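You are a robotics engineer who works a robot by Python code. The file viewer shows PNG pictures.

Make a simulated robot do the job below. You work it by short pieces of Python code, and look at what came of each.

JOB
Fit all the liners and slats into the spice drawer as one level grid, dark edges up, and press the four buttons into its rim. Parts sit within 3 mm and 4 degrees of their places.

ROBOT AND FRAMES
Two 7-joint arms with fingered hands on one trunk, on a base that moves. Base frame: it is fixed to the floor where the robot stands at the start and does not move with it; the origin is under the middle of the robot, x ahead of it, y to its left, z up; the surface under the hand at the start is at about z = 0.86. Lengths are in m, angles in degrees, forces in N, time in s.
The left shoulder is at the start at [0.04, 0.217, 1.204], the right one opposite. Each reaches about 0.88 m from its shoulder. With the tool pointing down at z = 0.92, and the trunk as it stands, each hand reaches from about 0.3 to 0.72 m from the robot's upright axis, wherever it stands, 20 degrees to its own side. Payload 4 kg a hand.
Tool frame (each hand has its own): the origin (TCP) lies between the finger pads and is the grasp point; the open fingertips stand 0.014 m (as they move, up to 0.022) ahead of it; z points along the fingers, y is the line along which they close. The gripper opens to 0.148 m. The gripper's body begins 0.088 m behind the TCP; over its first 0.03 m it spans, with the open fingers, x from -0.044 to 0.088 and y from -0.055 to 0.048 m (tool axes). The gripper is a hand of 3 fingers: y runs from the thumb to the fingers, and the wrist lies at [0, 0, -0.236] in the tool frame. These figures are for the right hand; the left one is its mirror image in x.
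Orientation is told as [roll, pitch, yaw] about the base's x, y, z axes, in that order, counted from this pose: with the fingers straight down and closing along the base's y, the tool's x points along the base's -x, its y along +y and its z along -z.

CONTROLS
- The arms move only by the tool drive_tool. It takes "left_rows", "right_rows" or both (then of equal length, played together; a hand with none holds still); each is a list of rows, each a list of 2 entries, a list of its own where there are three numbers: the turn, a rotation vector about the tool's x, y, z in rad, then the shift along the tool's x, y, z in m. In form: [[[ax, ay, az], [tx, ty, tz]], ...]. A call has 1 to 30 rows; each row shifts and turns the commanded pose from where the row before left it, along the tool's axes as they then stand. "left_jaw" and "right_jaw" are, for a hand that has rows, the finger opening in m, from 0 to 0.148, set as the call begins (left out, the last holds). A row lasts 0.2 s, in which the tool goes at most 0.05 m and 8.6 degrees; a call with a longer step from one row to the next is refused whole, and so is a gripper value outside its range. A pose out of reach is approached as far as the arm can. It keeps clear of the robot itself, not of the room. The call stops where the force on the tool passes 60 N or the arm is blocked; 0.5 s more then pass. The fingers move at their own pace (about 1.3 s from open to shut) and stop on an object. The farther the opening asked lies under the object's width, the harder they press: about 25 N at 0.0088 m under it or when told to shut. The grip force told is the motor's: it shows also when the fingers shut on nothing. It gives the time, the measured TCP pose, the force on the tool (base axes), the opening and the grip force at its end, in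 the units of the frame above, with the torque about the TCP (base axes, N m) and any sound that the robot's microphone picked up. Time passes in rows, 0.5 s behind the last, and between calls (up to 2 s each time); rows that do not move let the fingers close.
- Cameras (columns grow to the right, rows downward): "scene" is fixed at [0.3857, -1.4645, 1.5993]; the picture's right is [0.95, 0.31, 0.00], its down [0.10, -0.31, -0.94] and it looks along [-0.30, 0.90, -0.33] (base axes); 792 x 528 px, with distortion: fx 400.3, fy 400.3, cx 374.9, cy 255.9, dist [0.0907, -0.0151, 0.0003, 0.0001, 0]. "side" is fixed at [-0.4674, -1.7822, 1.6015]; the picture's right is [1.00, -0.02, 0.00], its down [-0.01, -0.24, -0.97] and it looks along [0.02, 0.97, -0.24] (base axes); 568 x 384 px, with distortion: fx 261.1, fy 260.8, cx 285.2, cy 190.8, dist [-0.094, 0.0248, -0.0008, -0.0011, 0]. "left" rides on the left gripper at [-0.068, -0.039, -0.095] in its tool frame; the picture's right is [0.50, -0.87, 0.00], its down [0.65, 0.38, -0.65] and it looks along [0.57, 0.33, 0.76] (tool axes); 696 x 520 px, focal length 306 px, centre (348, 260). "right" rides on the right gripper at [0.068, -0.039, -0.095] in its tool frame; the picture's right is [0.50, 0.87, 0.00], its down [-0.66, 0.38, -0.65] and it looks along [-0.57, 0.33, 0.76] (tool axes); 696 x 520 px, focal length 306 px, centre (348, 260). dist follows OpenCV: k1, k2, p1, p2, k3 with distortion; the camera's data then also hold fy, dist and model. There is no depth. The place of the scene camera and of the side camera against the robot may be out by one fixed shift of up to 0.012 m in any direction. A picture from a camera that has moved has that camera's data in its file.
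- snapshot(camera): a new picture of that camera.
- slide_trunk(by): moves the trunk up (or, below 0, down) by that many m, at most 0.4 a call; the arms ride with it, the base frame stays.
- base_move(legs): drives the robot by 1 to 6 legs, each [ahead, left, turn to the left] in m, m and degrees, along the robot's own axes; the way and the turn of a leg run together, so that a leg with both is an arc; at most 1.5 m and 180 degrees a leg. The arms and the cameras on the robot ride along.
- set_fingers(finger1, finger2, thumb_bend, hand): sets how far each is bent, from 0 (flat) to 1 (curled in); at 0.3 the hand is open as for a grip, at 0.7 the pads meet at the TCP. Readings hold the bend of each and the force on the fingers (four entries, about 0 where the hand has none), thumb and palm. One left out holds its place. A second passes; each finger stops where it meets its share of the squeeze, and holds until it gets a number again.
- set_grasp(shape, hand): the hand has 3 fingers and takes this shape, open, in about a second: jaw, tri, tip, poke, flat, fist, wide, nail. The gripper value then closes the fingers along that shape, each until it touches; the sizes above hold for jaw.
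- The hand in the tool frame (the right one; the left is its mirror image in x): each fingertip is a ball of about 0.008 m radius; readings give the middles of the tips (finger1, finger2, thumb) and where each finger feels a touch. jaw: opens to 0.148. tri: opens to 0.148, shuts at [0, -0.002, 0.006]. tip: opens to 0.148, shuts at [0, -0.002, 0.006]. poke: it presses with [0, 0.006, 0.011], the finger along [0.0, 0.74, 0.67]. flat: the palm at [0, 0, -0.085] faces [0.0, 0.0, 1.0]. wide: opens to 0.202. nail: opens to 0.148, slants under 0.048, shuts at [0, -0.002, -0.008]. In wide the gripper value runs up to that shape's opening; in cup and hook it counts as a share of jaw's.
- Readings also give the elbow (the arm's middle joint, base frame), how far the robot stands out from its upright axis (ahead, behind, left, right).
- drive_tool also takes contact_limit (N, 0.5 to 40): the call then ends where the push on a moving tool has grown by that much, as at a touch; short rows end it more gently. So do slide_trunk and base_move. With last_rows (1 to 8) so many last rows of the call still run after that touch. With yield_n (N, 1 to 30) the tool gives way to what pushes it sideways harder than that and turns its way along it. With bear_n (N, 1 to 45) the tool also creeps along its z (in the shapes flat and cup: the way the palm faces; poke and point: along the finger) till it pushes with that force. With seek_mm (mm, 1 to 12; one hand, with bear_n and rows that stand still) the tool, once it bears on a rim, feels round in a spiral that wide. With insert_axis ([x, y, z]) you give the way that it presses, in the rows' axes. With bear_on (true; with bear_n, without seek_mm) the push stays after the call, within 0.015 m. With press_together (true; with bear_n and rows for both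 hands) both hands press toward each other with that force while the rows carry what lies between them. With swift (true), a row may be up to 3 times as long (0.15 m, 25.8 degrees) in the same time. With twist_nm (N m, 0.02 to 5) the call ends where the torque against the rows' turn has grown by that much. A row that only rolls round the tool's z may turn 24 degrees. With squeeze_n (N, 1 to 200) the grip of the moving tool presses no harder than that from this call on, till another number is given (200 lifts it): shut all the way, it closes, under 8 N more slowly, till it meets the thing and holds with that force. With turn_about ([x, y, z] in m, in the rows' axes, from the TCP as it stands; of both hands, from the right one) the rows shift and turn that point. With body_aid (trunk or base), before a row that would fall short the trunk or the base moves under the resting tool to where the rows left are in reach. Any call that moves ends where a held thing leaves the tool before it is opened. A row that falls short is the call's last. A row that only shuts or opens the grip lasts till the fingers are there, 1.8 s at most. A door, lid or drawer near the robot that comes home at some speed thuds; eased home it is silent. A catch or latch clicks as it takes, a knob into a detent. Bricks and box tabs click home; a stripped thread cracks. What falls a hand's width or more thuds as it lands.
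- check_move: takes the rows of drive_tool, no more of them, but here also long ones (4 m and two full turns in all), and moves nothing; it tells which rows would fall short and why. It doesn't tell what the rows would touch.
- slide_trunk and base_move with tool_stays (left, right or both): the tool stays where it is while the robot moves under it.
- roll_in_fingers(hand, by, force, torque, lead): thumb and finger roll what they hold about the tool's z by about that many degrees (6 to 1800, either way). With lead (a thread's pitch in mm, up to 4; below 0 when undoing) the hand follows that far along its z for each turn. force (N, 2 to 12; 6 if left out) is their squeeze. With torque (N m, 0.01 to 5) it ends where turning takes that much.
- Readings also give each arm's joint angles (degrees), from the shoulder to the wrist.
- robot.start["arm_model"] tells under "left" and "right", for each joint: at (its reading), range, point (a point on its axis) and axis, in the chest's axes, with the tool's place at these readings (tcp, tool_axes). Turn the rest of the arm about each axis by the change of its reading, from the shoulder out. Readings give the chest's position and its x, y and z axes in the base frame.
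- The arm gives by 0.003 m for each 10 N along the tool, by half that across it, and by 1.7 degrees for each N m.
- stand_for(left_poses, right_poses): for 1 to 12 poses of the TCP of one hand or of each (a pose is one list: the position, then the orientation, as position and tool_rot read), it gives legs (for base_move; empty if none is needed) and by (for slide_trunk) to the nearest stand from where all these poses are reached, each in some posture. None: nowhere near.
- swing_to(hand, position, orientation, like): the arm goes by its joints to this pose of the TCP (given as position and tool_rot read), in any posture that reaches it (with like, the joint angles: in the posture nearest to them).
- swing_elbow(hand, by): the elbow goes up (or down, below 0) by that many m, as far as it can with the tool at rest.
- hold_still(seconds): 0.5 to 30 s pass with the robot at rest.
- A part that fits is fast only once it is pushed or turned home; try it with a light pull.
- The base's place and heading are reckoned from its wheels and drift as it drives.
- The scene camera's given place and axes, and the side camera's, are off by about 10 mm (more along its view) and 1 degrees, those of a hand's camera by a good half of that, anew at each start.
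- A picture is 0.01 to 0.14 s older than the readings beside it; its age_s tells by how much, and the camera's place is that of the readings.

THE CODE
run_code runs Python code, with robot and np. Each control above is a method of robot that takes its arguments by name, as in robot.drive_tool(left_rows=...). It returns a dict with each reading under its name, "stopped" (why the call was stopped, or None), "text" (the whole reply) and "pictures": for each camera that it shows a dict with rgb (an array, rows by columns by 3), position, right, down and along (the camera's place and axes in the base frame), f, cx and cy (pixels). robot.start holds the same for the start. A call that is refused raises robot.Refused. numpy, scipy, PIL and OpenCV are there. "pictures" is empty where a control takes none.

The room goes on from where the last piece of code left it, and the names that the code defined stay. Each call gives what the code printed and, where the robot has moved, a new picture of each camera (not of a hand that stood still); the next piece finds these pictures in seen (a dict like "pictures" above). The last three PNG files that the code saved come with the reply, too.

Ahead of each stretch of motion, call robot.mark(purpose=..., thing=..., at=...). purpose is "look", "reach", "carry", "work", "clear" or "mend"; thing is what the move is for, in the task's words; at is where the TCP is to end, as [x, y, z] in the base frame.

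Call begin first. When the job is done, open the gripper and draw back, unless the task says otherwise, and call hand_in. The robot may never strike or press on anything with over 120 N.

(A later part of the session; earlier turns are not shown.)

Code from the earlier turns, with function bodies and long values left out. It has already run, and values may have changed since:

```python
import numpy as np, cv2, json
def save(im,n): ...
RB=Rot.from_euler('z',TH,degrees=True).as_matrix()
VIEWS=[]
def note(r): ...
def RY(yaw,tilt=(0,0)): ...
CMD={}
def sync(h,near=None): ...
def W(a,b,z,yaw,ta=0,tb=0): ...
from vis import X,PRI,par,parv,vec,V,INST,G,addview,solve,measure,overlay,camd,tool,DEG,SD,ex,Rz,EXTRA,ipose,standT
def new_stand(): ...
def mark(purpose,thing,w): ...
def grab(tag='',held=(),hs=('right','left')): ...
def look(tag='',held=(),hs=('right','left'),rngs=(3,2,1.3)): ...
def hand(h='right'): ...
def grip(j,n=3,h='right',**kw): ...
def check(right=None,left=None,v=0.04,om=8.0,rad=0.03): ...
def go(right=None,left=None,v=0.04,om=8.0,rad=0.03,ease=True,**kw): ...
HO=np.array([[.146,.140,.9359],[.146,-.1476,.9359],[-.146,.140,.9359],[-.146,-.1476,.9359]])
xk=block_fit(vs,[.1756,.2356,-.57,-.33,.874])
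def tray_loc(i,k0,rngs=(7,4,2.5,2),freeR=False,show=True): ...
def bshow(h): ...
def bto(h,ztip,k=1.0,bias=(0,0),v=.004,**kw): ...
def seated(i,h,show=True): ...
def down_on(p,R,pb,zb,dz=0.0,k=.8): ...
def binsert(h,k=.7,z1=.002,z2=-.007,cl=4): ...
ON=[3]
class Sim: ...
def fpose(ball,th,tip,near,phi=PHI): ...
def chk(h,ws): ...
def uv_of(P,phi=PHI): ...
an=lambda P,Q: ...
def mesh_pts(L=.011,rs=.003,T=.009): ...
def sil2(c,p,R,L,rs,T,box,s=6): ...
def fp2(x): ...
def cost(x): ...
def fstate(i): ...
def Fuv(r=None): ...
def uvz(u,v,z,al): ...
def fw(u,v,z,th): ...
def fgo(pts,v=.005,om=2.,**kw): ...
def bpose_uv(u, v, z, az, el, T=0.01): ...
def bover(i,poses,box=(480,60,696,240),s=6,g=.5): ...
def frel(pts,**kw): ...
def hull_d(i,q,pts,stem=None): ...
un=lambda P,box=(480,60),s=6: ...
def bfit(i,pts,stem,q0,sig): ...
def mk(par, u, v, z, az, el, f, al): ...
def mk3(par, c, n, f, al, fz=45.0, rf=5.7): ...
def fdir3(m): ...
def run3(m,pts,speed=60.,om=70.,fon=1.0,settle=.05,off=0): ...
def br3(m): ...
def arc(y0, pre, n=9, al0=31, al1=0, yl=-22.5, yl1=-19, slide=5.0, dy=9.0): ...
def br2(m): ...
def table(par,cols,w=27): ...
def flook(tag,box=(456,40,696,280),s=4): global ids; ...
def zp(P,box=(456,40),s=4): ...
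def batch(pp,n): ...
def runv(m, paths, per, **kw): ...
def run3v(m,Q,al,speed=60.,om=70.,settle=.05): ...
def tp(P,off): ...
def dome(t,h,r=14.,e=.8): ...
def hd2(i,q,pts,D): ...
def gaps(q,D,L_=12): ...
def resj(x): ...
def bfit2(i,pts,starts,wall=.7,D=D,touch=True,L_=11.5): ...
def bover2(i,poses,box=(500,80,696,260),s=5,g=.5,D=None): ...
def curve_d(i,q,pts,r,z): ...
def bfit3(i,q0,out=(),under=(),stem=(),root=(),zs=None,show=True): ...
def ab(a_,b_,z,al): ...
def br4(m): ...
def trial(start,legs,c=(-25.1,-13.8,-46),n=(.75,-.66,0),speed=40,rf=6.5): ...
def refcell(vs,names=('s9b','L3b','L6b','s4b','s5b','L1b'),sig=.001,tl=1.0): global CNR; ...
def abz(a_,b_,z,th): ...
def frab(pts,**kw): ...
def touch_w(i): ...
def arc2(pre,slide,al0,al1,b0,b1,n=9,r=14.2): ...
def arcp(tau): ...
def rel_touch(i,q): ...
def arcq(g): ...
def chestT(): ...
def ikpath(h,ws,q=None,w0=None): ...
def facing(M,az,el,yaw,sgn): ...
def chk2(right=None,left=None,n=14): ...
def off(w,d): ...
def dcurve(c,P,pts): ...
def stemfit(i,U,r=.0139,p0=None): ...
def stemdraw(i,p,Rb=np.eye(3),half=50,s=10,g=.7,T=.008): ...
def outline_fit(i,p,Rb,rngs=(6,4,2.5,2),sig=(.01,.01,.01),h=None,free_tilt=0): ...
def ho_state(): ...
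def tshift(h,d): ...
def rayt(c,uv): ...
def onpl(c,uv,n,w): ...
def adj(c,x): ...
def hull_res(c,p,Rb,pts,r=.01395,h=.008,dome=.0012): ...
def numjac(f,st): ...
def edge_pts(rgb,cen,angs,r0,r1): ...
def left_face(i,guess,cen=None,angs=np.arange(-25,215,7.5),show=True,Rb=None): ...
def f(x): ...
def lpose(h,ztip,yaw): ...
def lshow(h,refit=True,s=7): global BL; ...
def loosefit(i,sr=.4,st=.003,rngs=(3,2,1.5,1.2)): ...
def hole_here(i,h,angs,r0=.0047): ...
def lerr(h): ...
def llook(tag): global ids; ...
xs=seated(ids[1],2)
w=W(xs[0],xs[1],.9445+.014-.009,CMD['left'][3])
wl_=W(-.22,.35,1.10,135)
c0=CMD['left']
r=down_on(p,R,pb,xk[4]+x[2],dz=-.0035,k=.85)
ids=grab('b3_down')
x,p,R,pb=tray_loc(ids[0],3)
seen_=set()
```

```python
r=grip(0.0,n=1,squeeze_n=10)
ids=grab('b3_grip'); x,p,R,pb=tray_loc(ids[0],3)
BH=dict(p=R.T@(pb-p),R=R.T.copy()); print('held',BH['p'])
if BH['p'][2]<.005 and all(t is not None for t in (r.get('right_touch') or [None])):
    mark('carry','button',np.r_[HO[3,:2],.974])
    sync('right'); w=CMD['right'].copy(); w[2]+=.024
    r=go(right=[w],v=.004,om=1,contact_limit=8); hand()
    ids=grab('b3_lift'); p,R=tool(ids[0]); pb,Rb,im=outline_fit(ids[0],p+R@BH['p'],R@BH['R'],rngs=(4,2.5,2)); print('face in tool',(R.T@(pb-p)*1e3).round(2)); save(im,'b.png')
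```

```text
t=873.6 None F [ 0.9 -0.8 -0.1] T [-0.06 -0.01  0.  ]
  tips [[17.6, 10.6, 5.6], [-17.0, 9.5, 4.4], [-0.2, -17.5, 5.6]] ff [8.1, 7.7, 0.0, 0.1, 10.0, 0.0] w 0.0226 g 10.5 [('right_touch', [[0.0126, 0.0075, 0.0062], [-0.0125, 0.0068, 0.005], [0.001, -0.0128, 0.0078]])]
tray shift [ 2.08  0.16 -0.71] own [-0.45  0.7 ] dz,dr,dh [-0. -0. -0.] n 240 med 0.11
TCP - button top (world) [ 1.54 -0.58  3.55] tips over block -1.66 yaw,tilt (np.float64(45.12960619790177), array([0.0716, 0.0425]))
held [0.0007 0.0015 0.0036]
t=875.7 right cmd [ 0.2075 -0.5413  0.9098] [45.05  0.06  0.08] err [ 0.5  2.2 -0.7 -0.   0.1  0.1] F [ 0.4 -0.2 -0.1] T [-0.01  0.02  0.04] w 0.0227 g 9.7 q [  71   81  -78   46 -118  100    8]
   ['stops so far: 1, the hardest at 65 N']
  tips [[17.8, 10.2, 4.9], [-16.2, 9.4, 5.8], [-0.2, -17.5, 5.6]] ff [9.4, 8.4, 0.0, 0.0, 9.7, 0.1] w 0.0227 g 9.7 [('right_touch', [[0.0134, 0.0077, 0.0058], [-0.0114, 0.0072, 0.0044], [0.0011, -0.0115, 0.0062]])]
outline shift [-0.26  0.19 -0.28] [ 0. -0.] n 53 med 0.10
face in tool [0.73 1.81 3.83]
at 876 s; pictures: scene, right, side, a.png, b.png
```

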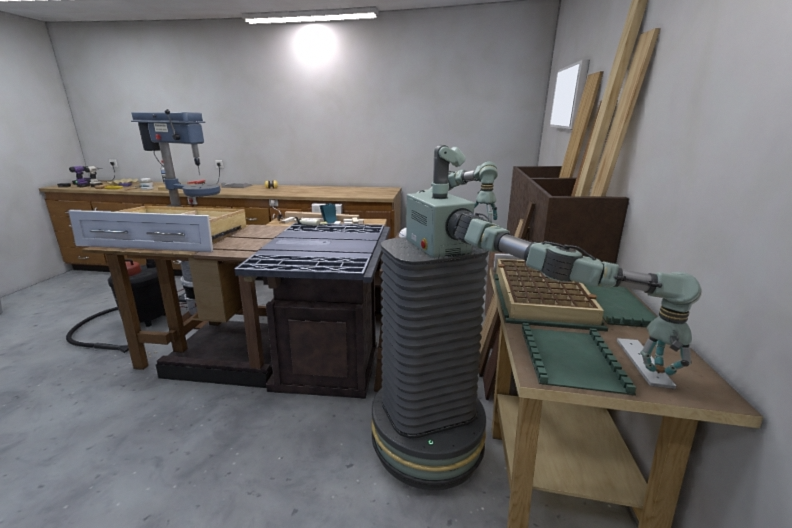

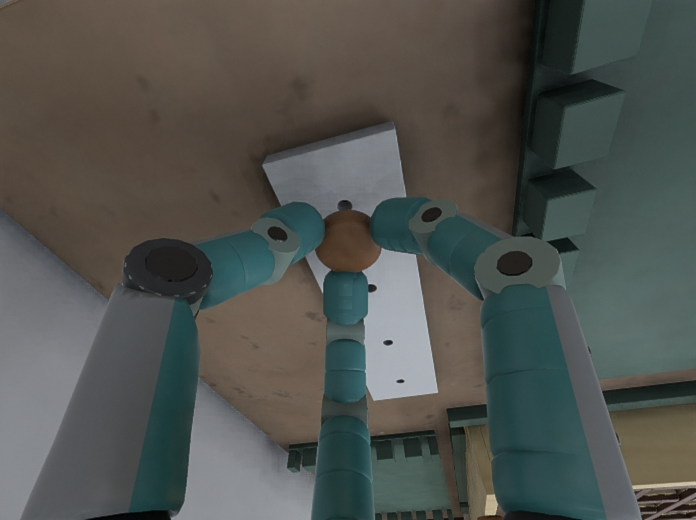

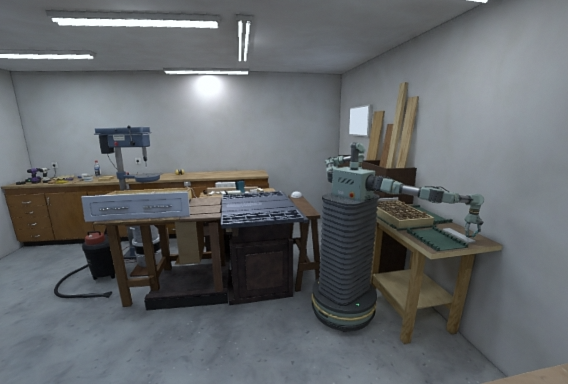

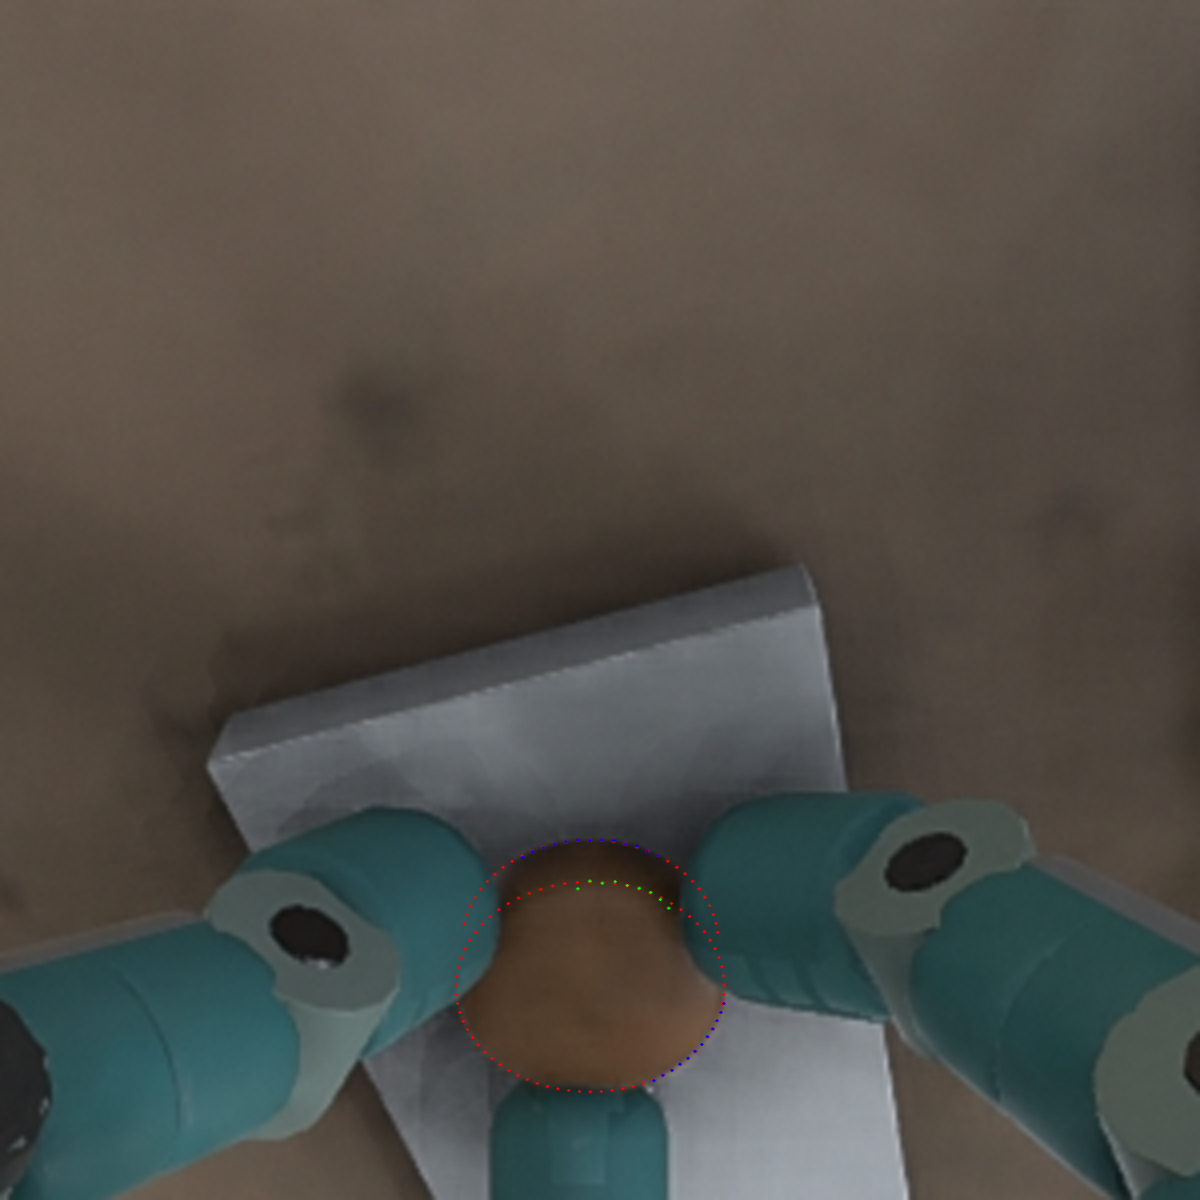

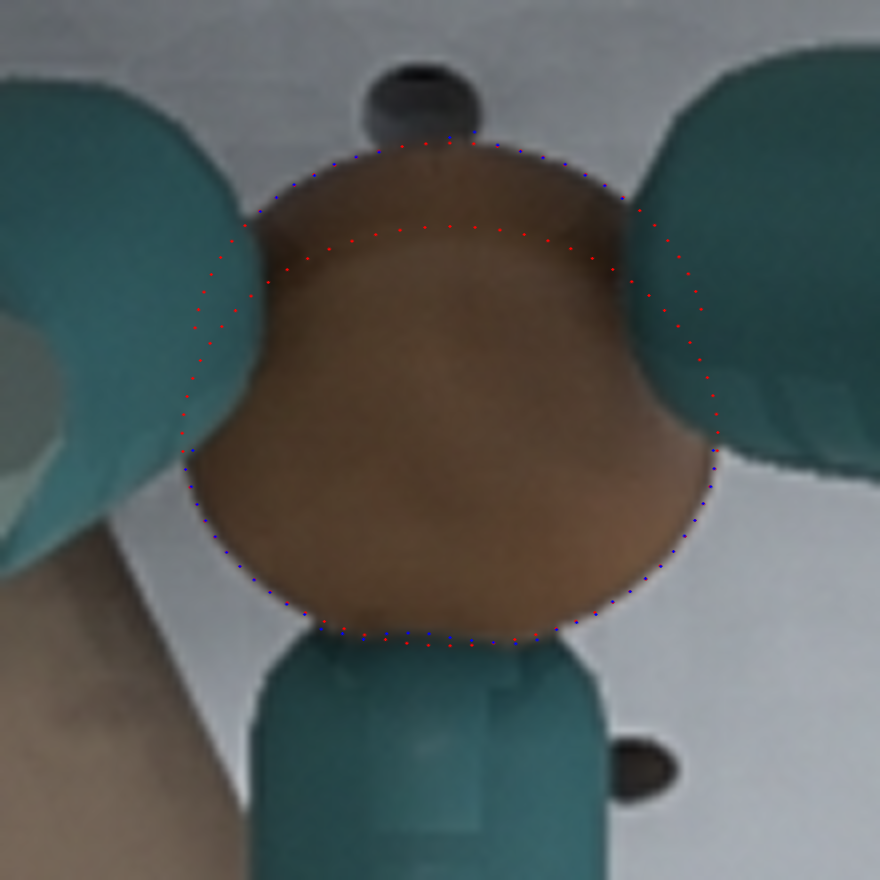

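```python
BH['p']=.5*(BH['p']+R.T@(pb-p)); ON=[]
c0=CMD['right']; P_=[W(c0[0],c0[1],.945,c0[3]),W(.10,-.43,.99,65),W(-.01,-.32,.99,80)]
chk('right',P_)
r=go(right=P_,v=.025,om=5,rad=.03); hand()
if not r['stopped']:
    r=note(robot.base_move(legs=[[0,0,-40]],tool_stays='right')); print(r['stopped'],r['robot x, y, heading']); hand()
    new_stand(); sync('right'); sync('left'); ids=look('st7')
    save(np.hstack([overlay(ids[0],s=1.3),overlay(ids[1],s=1.3)]),'a.png')
```

```text
3 | every row is in reach
t=879.4 right cmd [-0.01 -0.32  0.99] [80.  0.  0.] err [-1.2  4.  -0.3 -0.   0.2 -0. ] F [ 0.1  0.3 -1. ] T [-0.01 -0.02 -0.01] w 0.023 g 10.4 q [  74  102  -69  134 -120  112   35]
   ['stops so far: 1, the hardest at 65 N']
  tips [[17.8, 10.2, 4.9], [-16.9, 10.1, 4.3], [-0.2, -17.5, 5.6]] ff [9.1, 8.2, 0.1, 0.0, 9.9, 0.1] w 0.023 g 10.4 [('right_touch', [[0.0133, 0.0076, 0.0046], [-0.0119, 0.0069, 0.0045], [0.0003, -0.0132, 0.0052]])]
None [0.0712, 0.1327, -1.5]
  tips [[17.8, 10.2, 4.9], [-16.9, 10.1, 4.3], [-0.2, -17.5, 5.6]] ff [8.9, 7.8, 0.0, 0.0, 10.0, 0.0] w 0.0223 g 10.1 [('right_touch', [[0.0138, 0.0071, 0.0041], [-0.0124, 0.0065, 0.0042], [0.0007, -0.013, 0.0057]])]
coarse stand [-1. -6.  0.] -1.0 0.6467613598230936
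view 604 right n 947 med 0.38 >1px 0.08 dt [0.2 0.1 0.2] dr [ 0.02 -0.03  0.02] 
view 605 left n 2145 med 0.23 >1px 0.07 dt [-0.2 -0.1 -0.1] dr [ 0.05 -0.04 -0.03] 
  right at [-0.01   -0.3102  0.9901] [80.64 -0.07 -0.08] moved est by [-6.1 -5.9 -0.4] [-1.12  0.15 -0.01]
  left at [-0.0274  0.1126  1.0989] [95.62  0.13 -0.39] moved est by [ 1.6 -7.7 -0.9] [-0.93 -0.   -0.01]
at 886 s; pictures: scene, right, left, side, a.png
```

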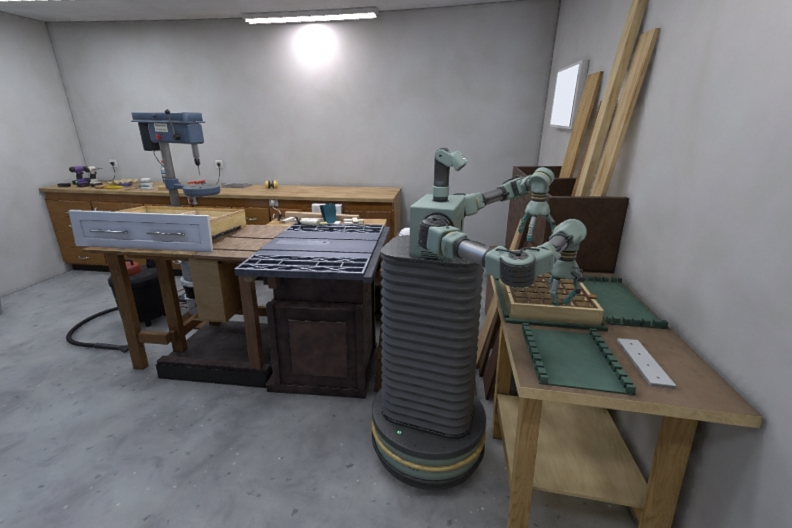

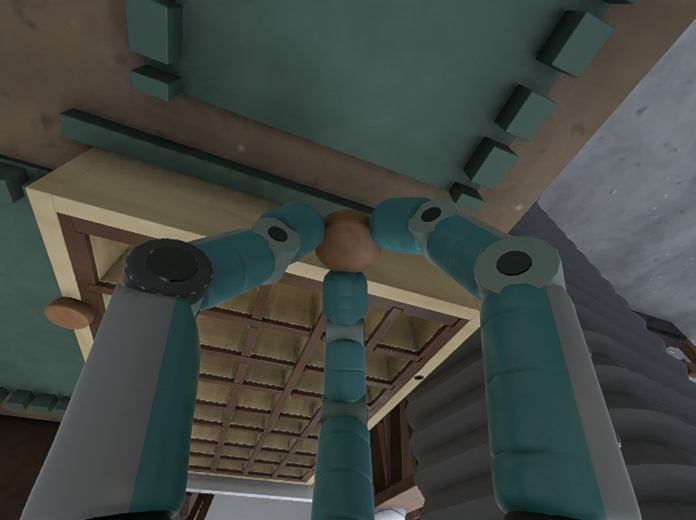

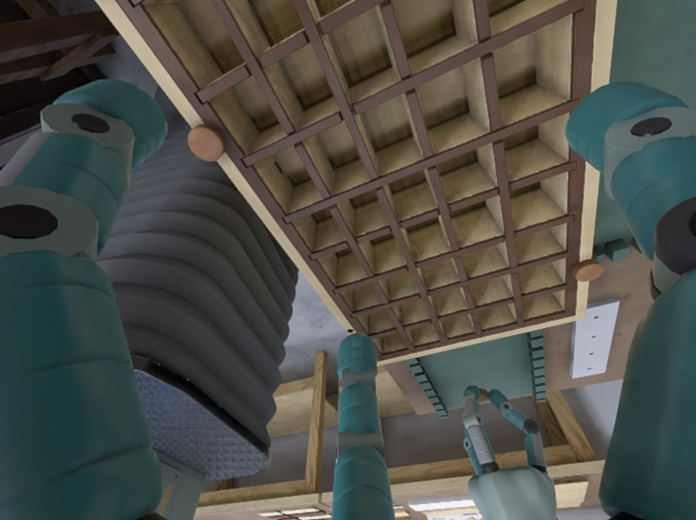

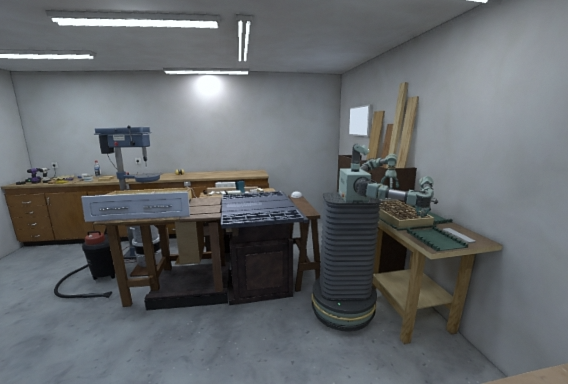

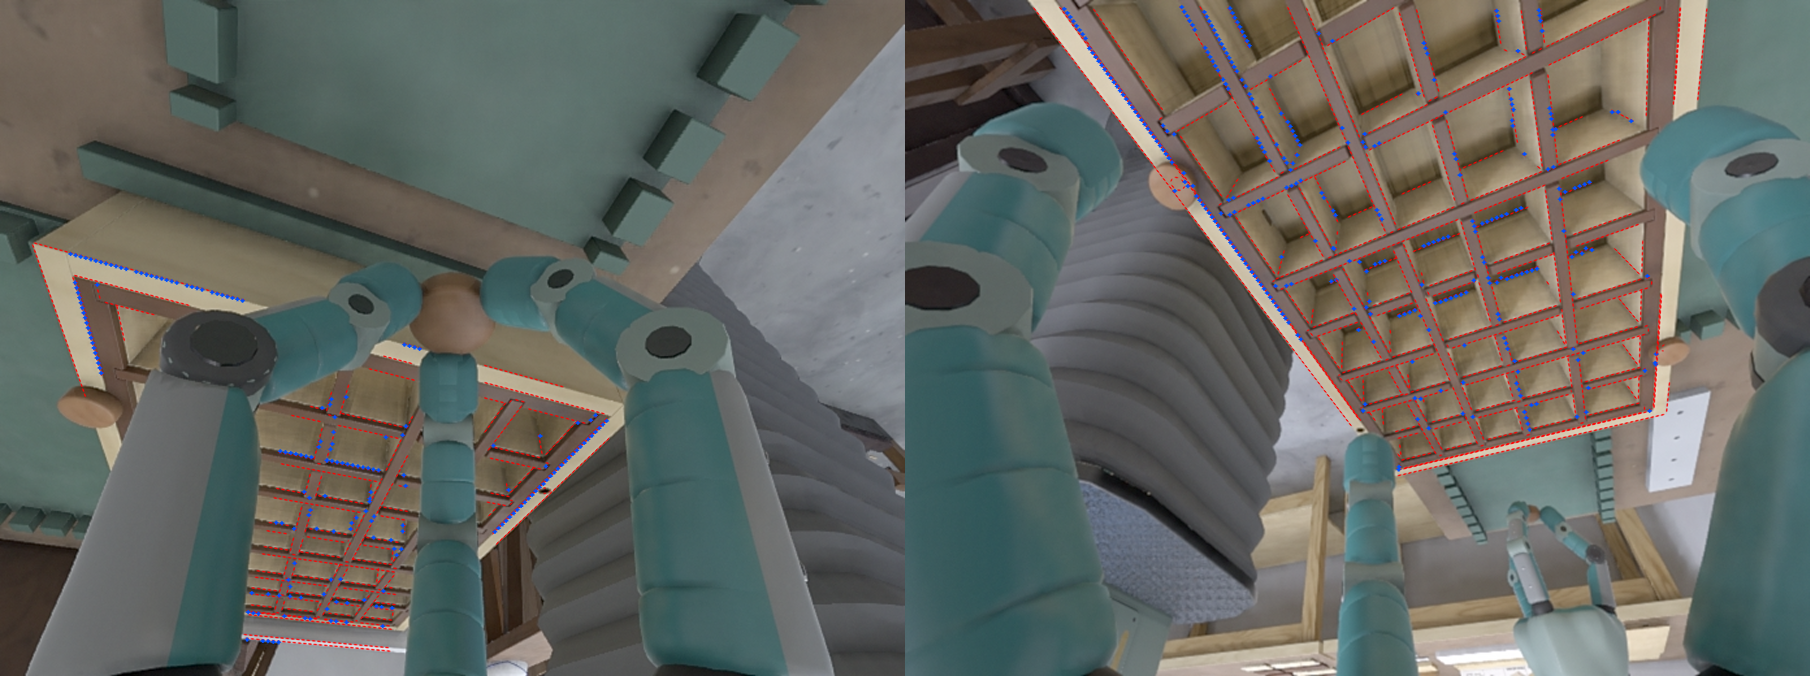

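```python
def gen_face(i,B):
    p,R=tool(i); pb,Rb,im=outline_fit(i,p+R@B['p'],R@B['R'],rngs=(4,2.5,2)); q=R.T@(pb-p); print('face in tool',(q*1e3).round(2)); return q,im
q,im=gen_face(ids[0],BH)
SL=.0104
Rh=RY(90); ph=HO[3]+[0,0,.019+.018]-Rh@BH['p']; wh=W(*ph,90)
P_=[W(-.13,-.25,.988,88),W(wh[0],wh[1]-.02,.982,90),wh]
r=check(right=P_,v=.02,om=4)
if 'every row' in r['text'] and abs(q[2]-BH['p'][2])<.001:
    r=go(right=P_,v=.018,om=4,rad=.03,still=1); hand()
    ids=look('b3_over'); q,im=gen_face(ids[0],BH); e=bshow(3)
    hx=hole_here(ids[0],3,np.arange(170,375,10))
    save(overlay(ids[0],s=2),'b.png')
```

```text
outline shift [-0.22 -0.43  0.36] [ 0. -0.] n 43 med 0.18
face in tool [1.16 1.51 3.34]
every row is in reach
t=889.9 right cmd [-0.1443 -0.1469  0.9766] [90.  0.  0.] err [-0.1 -1.7 -1.4 -0.2  0.1  0. ] F [ 1.3 -0.2 -0.2] T [-0.01 -0.03 -0.01] w 0.0223 g 10.0 q [  80   21  -76  132 -138  132   52]
   ['stops so far: 1, the hardest at 65 N']
  tips [[17.8, 10.2, 4.9], [-16.9, 10.1, 4.3], [-0.2, -17.5, 5.6]] ff [8.8, 7.8, 0.0, 0.0, 10.1, 0.1] w 0.0223 g 10.0 [('right_touch', [[0.0137, 0.0072, 0.0054], [-0.0124, 0.0066, 0.0045], [0.0013, -0.0134, 0.006]])]
view 606 right n 1048 med 0.25 >1px 0.07 dt [-0.2  0.  -0.1] dr [ 0.12 -0.06  0.04] 
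view 607 left n 2141 med 0.24 >1px 0.06 dt [ 0.5 -1.3 -1.3] dr [-0.02  0.07 -0.05] 
  right at [-0.1434 -0.149   0.9759] [89.95  0.1  -0.04] moved est by [ 1.  -2.1 -0.7] [-0.05  0.1  -0.04]
  left at [-0.0274  0.1134  1.0988] [95.63  0.09 -0.39] moved est by [ 0.1  0.8 -0.1] [ 0.01 -0.04 -0.01]
outline shift [-0.27 -0.8   0.73] [0. 0.] n 45 med 0.18
face in tool [1.46 1.28 2.97]
stem tip - hole [ 1.03 -2.12 18.32] top over rim 36.32 tilt [-0.13 -0.08]
hole seen - model [-0.09  0.35  0.  ] r 4.87 med 0.08
at 890 s; pictures: scene, right, side, a.png, b.png
```

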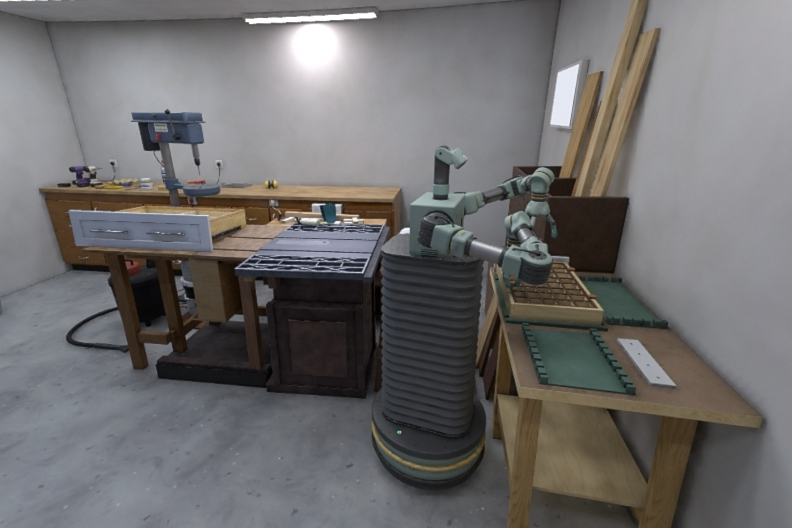

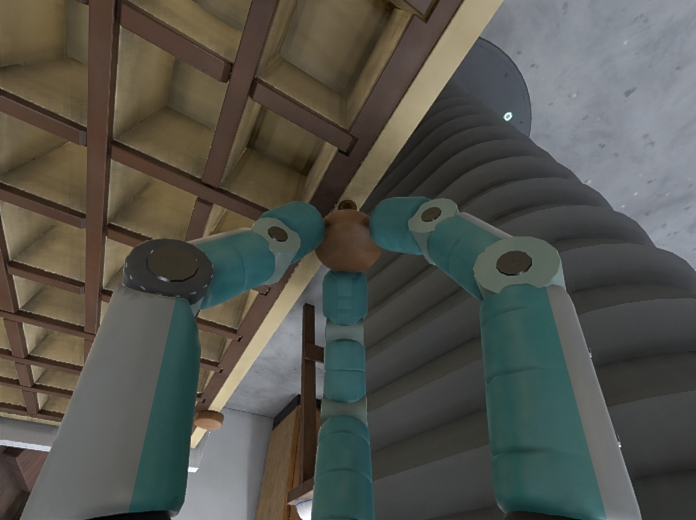

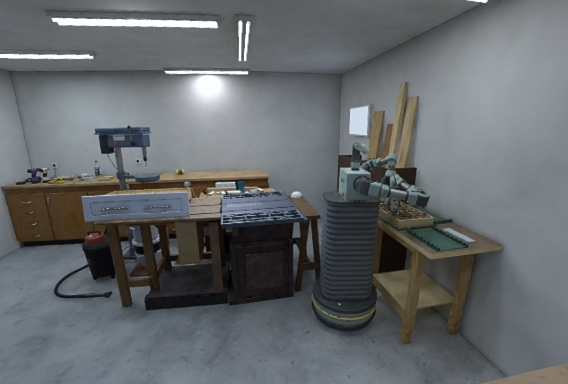

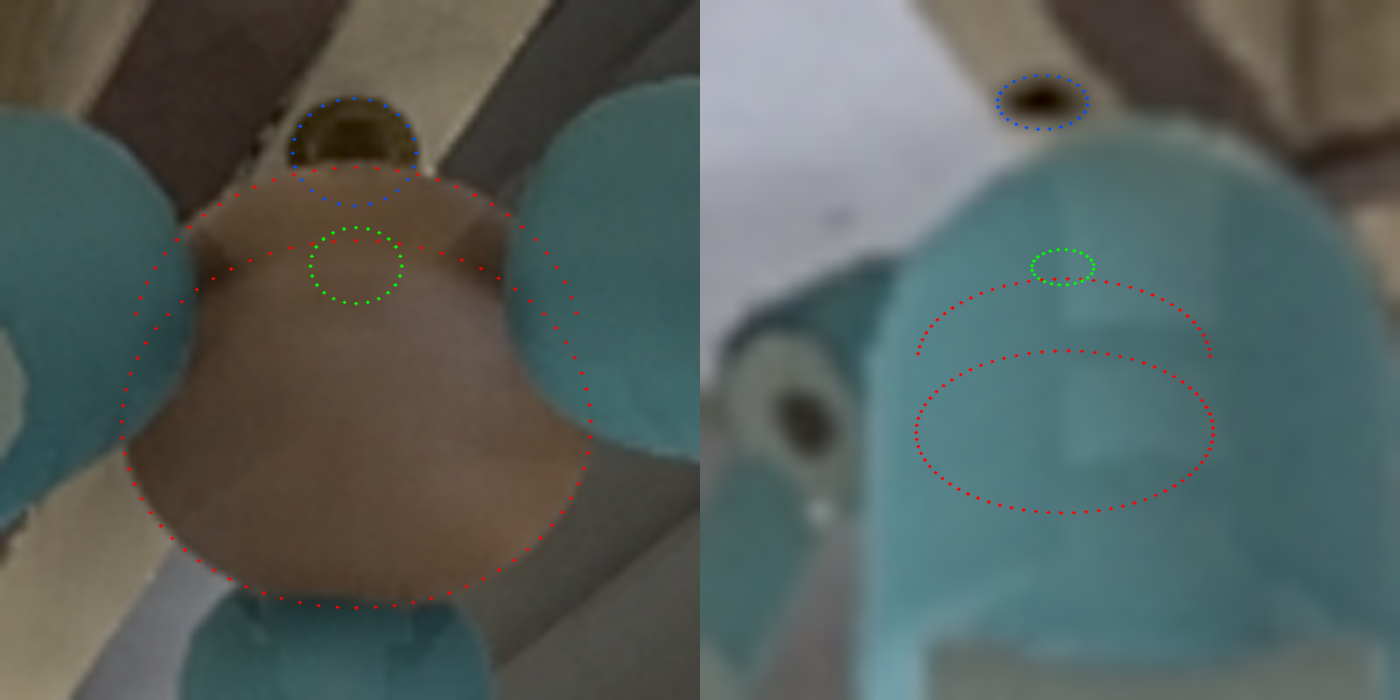

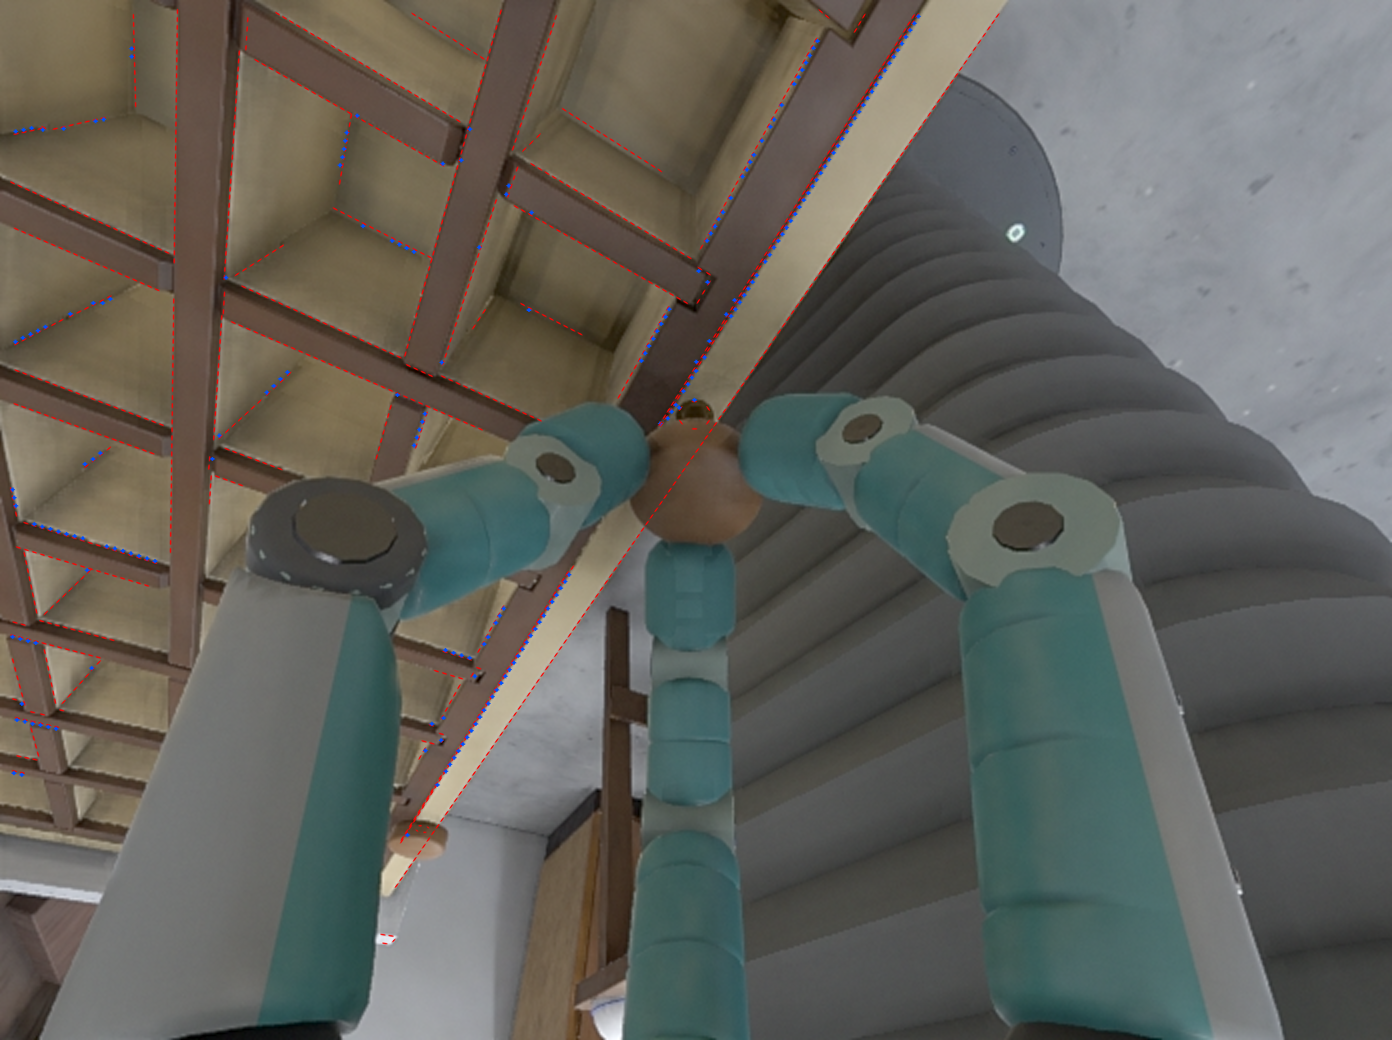

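```python
HO[3,:2]+=[-.0001,.0003]
r=bto(3,.004,k=.75); hand()
ids=look('b3_near'); q,im=gen_face(ids[0],BH); e=bshow(3)
```

```text
t=891.5 right cmd [-0.1442 -0.1472  0.9616] [89.95  0.1  -0.04] err [-0.2  1.3 -0.2 -0.2  0.   0.1] F [-0.1  0.2 -0.7] T [-0.01  0.03  0.02] w 0.0223 g 10.1 q [  78   21  -77  133 -140  131   53]
   ['stops so far: 1, the hardest at 65 N']
  tips [[17.8, 10.2, 4.9], [-16.9, 10.1, 4.3], [-0.2, -17.5, 5.6]] ff [8.8, 7.8, 0.0, 0.0, 10.1, 0.0] w 0.0223 g 10.1 [('right_touch', [[0.0141, 0.007, 0.0049], [-0.0127, 0.0065, 0.0055], [0.0004, -0.0127, 0.0065]])]
view 608 right n 892 med 0.43 >1px 0.17 dt [ 0.  -0.1  0.5] dr [ 0.08 -0.2   0.08] 
view 609 left n 2133 med 0.24 >1px 0.06 dt [ 0.6 -1.4 -1.2] dr [-0.02  0.08 -0.05] 
  right at [-0.1449 -0.1475  0.9617] [89.95  0.11 -0.15] moved est by [-0.6 -0.2  0.1] [-0.    0.01 -0.11]
  left at [-0.0273  0.1134  1.0988] [95.63  0.09 -0.38] moved est by [ 0.1  0.1 -0. ] [-0.   -0.    0.01]
outline shift [-0.29 -0.73  0.61] [0. 0.] n 40 med 0.17
face in tool [1.42 1.35 3.08]
stem tip - hole [-0.32 -0.83  4.08] top over rim 22.08 tilt [-0.23 -0.09]
at 891 s; pictures: scene, right, side, a.png
```

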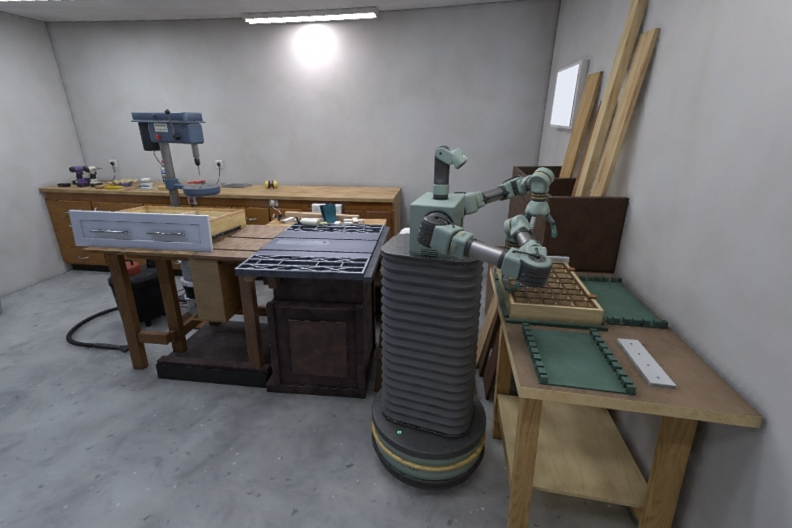

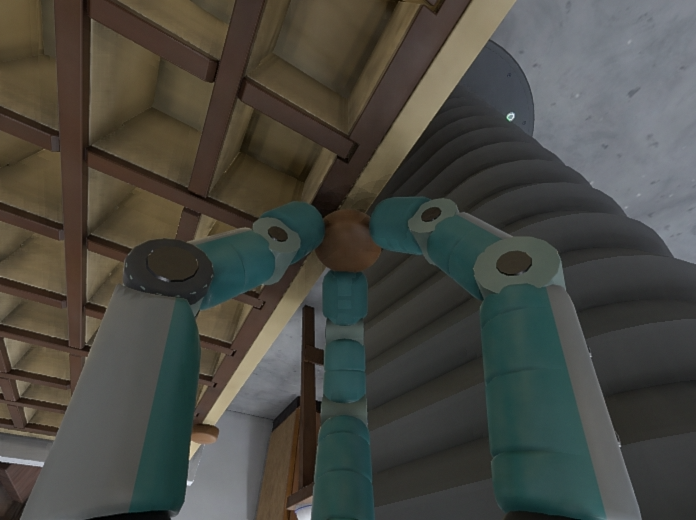

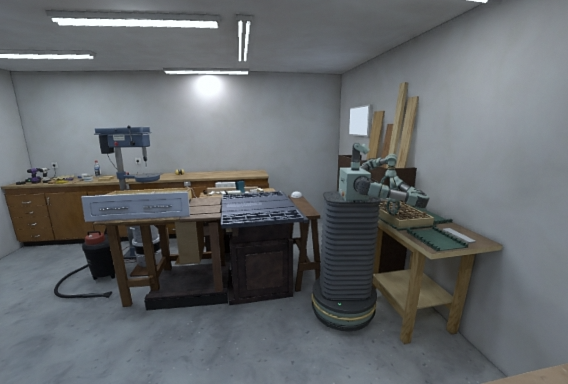

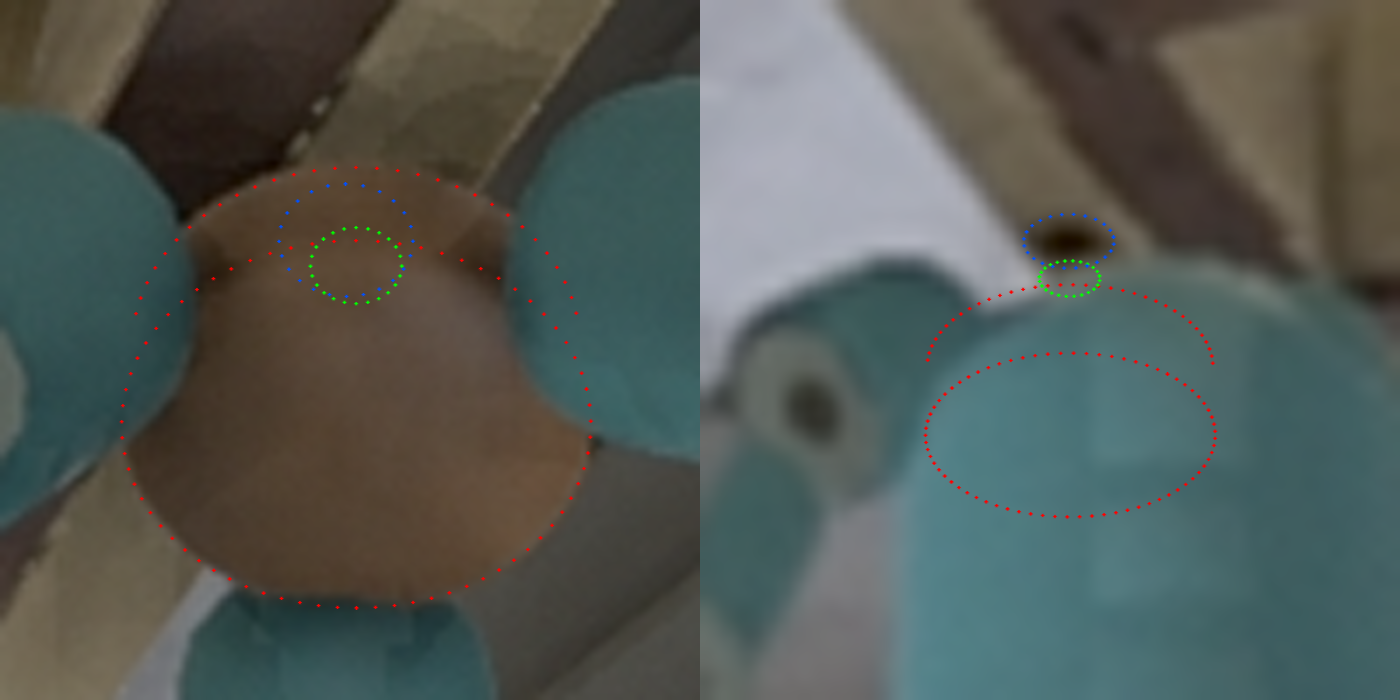

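```python
r=binsert(3,k=.75,z2=-.0085); hand()
ids=look('b3_in'); q,im=gen_face(ids[0],BH); e=bshow(3)
```

```text
t=893.6 right cmd [-0.1446 -0.1468  0.9491] [89.95  0.11 -0.15] err [ 0.2  0.3  0.1  0.  -0.1  0.3] F [-0.5  0.5 -1.2] T [-0.01  0.01  0.01] w 0.0236 g 9.9 q [  77   21  -79  133 -142  130   53]
   ['stops so far: 1, the hardest at 65 N']
  tips [[17.8, 10.2, 4.9], [-16.9, 10.1, 4.3], [0.1, -17.3, 6.4]] ff [9.1, 7.8, 0.0, 0.0, 10.5, 0.0] w 0.0236 g 9.9 [('right_touch', [[0.0131, 0.0073, 0.0046], [-0.012, 0.0068, 0.0051], [0.0015, -0.0118, 0.0063]])]
view 610 right n 950 med 0.31 >1px 0.06 dt [ 0.5 -0.2 -0.1] dr [ 0.17 -0.09 -0.05] 
view 611 left n 2118 med 0.24 >1px 0.06 dt [ 0.5 -1.4 -1.3] dr [-0.02  0.08 -0.06] 
  right at [-0.1448 -0.1462  0.9488] [89.94  0.18 -0.04] moved est by [-0.2  0.7 -0.3] [-0.01  0.06  0.11]
  left at [-0.0271  0.1134  1.0987] [95.63  0.09 -0.37] moved est by [ 0.2 -0.  -0.1] [0.   0.01 0.01]
outline shift [-0.25 -0.43  0.84] [-0.  0.] n 38 med 0.17
face in tool [1.18 1.52 2.85]
stem tip - hole [-0.32  0.49 -8.79] top over rim 9.21 tilt [-0.12 -0.15]
at 894 s; pictures: scene, right, side, a.png
```

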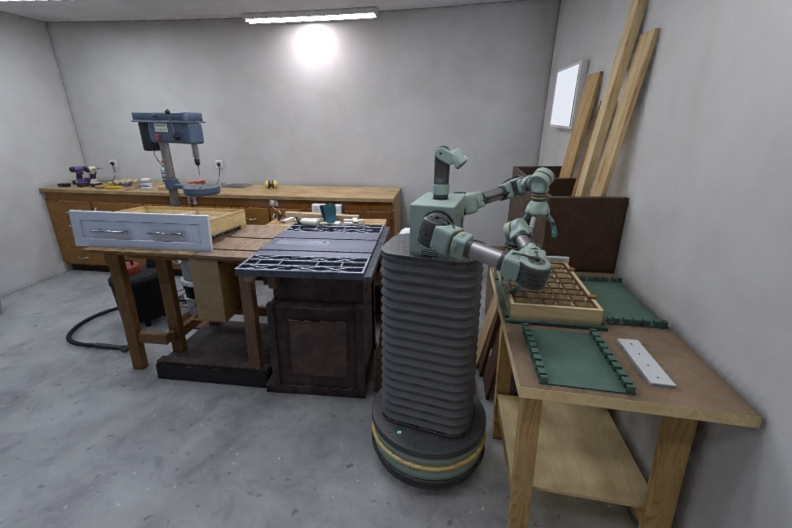

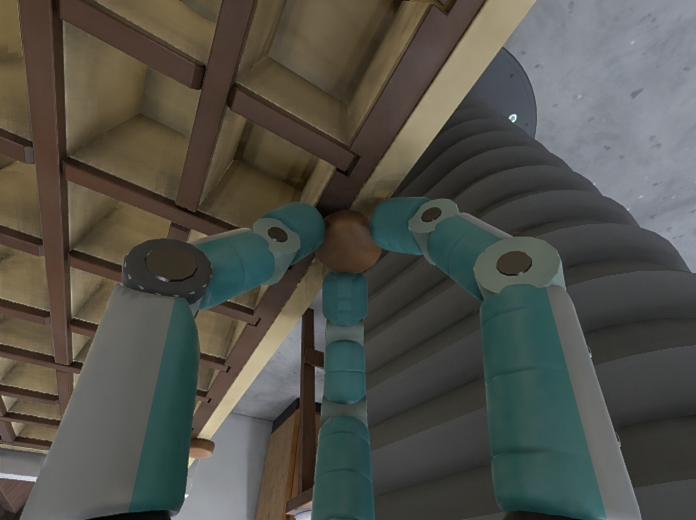

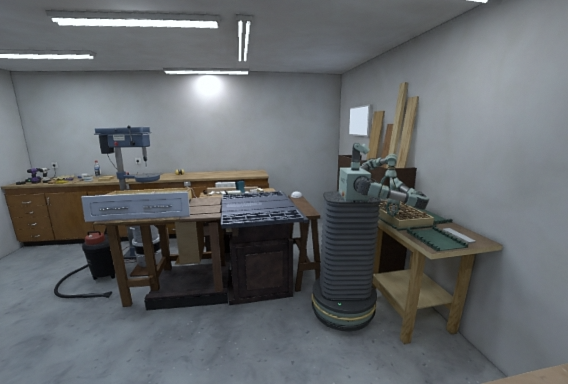

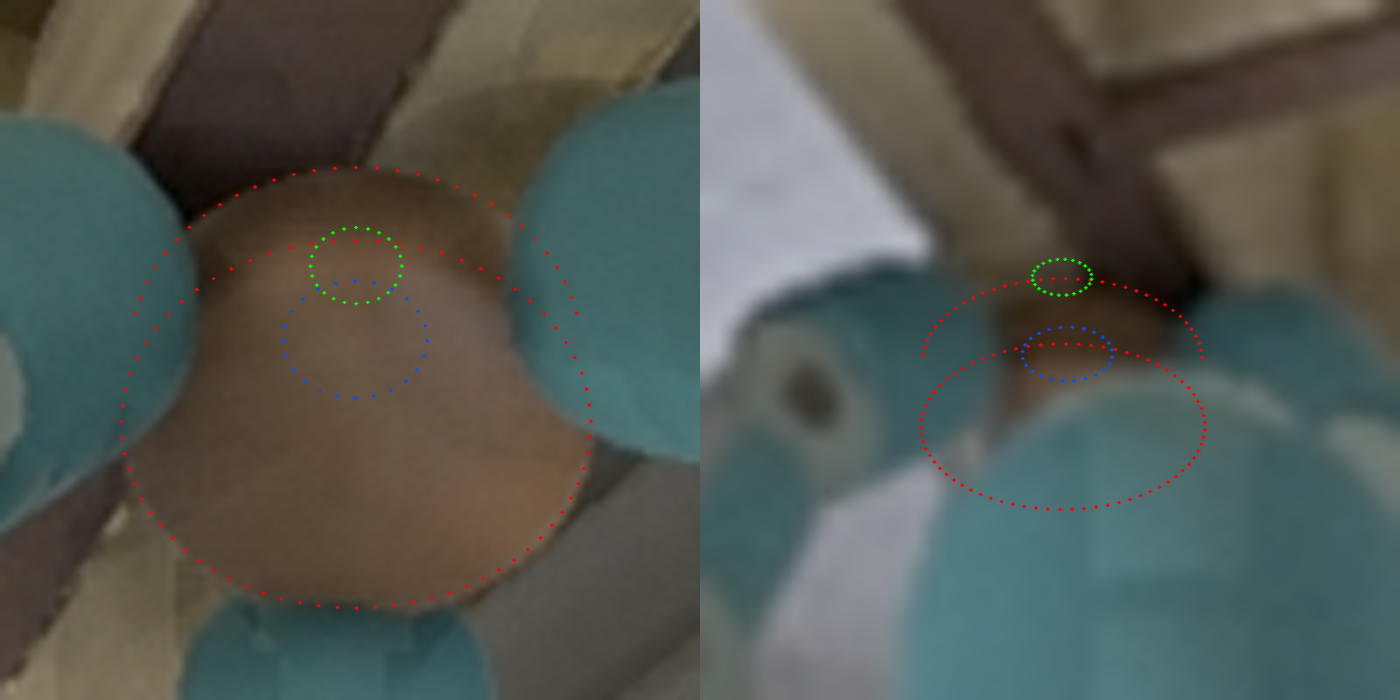

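```python
mark('work','button',np.r_[HO[3,:2],.947])
w=CMD['right'].copy(); w[2]-=.0105
r=go(right=[w],v=.002,om=1,contact_limit=20,squeeze_n=16,right_jaw=0.0); hand(); print(r.get('heard'))
```

```text
t=896.0 right cmd [-0.1448 -0.1462  0.9383] [89.94  0.18 -0.04] err [ 0.2  1.   7.6 -0.1 -0.3  0.3] F [ 0.4 -1.2  3. ] T [-0.06 -0.03  0.01] w 0.0235 g 16.4 q [  77   21  -79  132 -142  129   53]
  STOP: stopped in row 8 (right hand): the force on the tool changed by as much as was asked; the commanded pose now lies on the row's line, as far along as the tool got
   ['heard: snap', 'stops so far: 1, the hardest at 65 N', "stopped in row 8 (right hand): the force on the tool changed by as much as was asked; the commanded pose now lies on the row's line, as far along as the tool got"]
  tips [[17.7, 10.9, 5.4], [-15.6, 10.2, 5.0], [-0.1, -18.0, 4.5]] ff [17.1, 14.4, 0.1, 0.0, 15.6, 0.0] w 0.0235 g 16.4 [('right_touch', [[0.0147, 0.0075, 0.0064], [-0.0123, 0.0071, 0.0052], [0.0011, -0.0122, 0.0049]])]
snap
at 896 s; pictures: scene, side
```

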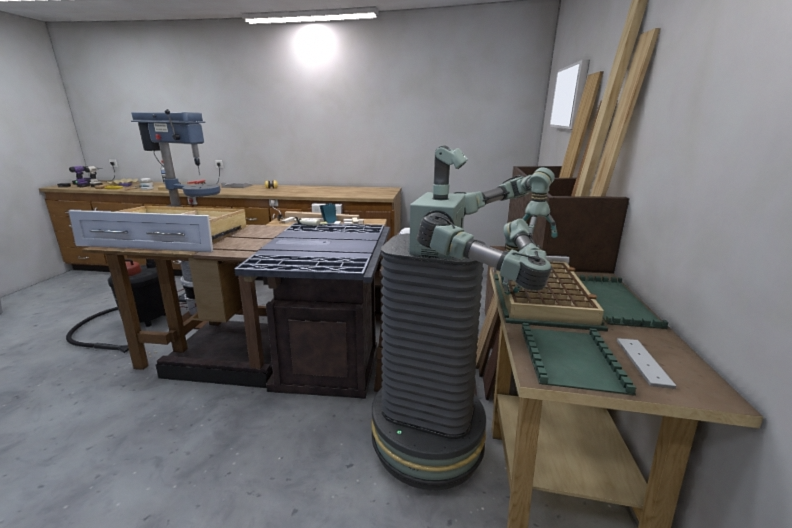

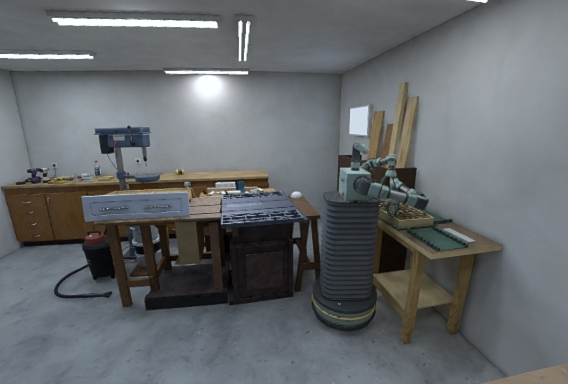

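```python
w=CMD['right'].copy(); w[2]+=.0035
r=go(right=[w],v=.0015,om=1,contact_limit=12,still=1); hand(); print(r.get('heard'))
mark('clear','button',np.r_[HO[3,:2],.985])
r=grip(.044,n=1); sync('right')
ids=look('left_3',rngs=(4,3,2.5,2,1.5,1.3)); xs=seated(ids[0],3)
```

```text
t=897.4 right cmd [-0.1446 -0.1452  0.9494] [89.87 -0.16  0.24] err [ 0.2 -0.8 -1.8  0.1  0.3 -0.2] F [ 1.5  0.3 -7. ] T [-0.02 -0.05  0.04] w 0.0229 g 16.4 q [  77   21  -79  133 -142  129   54]
   ['stops so far: 1, the hardest at 65 N']
  tips [[17.0, 9.9, 4.9], [-15.6, 10.2, 5.0], [-0.5, -16.4, 6.0]] ff [13.7, 12.3, 0.0, 0.0, 14.5, 0.1] w 0.0229 g 16.4 [('right_touch', [[0.0129, 0.008, 0.0049], [-0.0119, 0.0067, 0.0048], [0.0011, -0.012, 0.0061]])]
None
t=899.5 None F [ 0.8  0.2 -0.2] T [ 0.    0.   -0.01]
  tips [[24.7, 14.4, 6.3], [-25.1, 14.8, 5.5], [0.5, -30.4, 5.9]] ff [0.0, 0.0, 0.1, 0.0, 0.0, 0.1] w 0.0432 g 0.0 []
view 612 right n 956 med 0.38 >1px 0.05 dt [ 0.1 -1.5 -0.1] dr [ 0.08 -0.12 -0.02] 
view 613 left n 2116 med 0.23 >1px 0.07 dt [ 0.5 -1.4 -1.3] dr [-0.03  0.07 -0.05] 
  right at [-0.1448 -0.1452  0.9468] [89.86  0.19 -0.06] moved est by [-0.2  0.3 -0.3] [-0.11  0.05 -0.1 ]
  left at [-0.0273  0.1134  1.0987] [95.64  0.09 -0.38] moved est by [-0.2  0.  -0. ] [ 0.01 -0.01 -0.01]
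button 3 top centre - hole [0.24 0.1  8.65] n 60
at 900 s; pictures: scene, right, side, b.png
```

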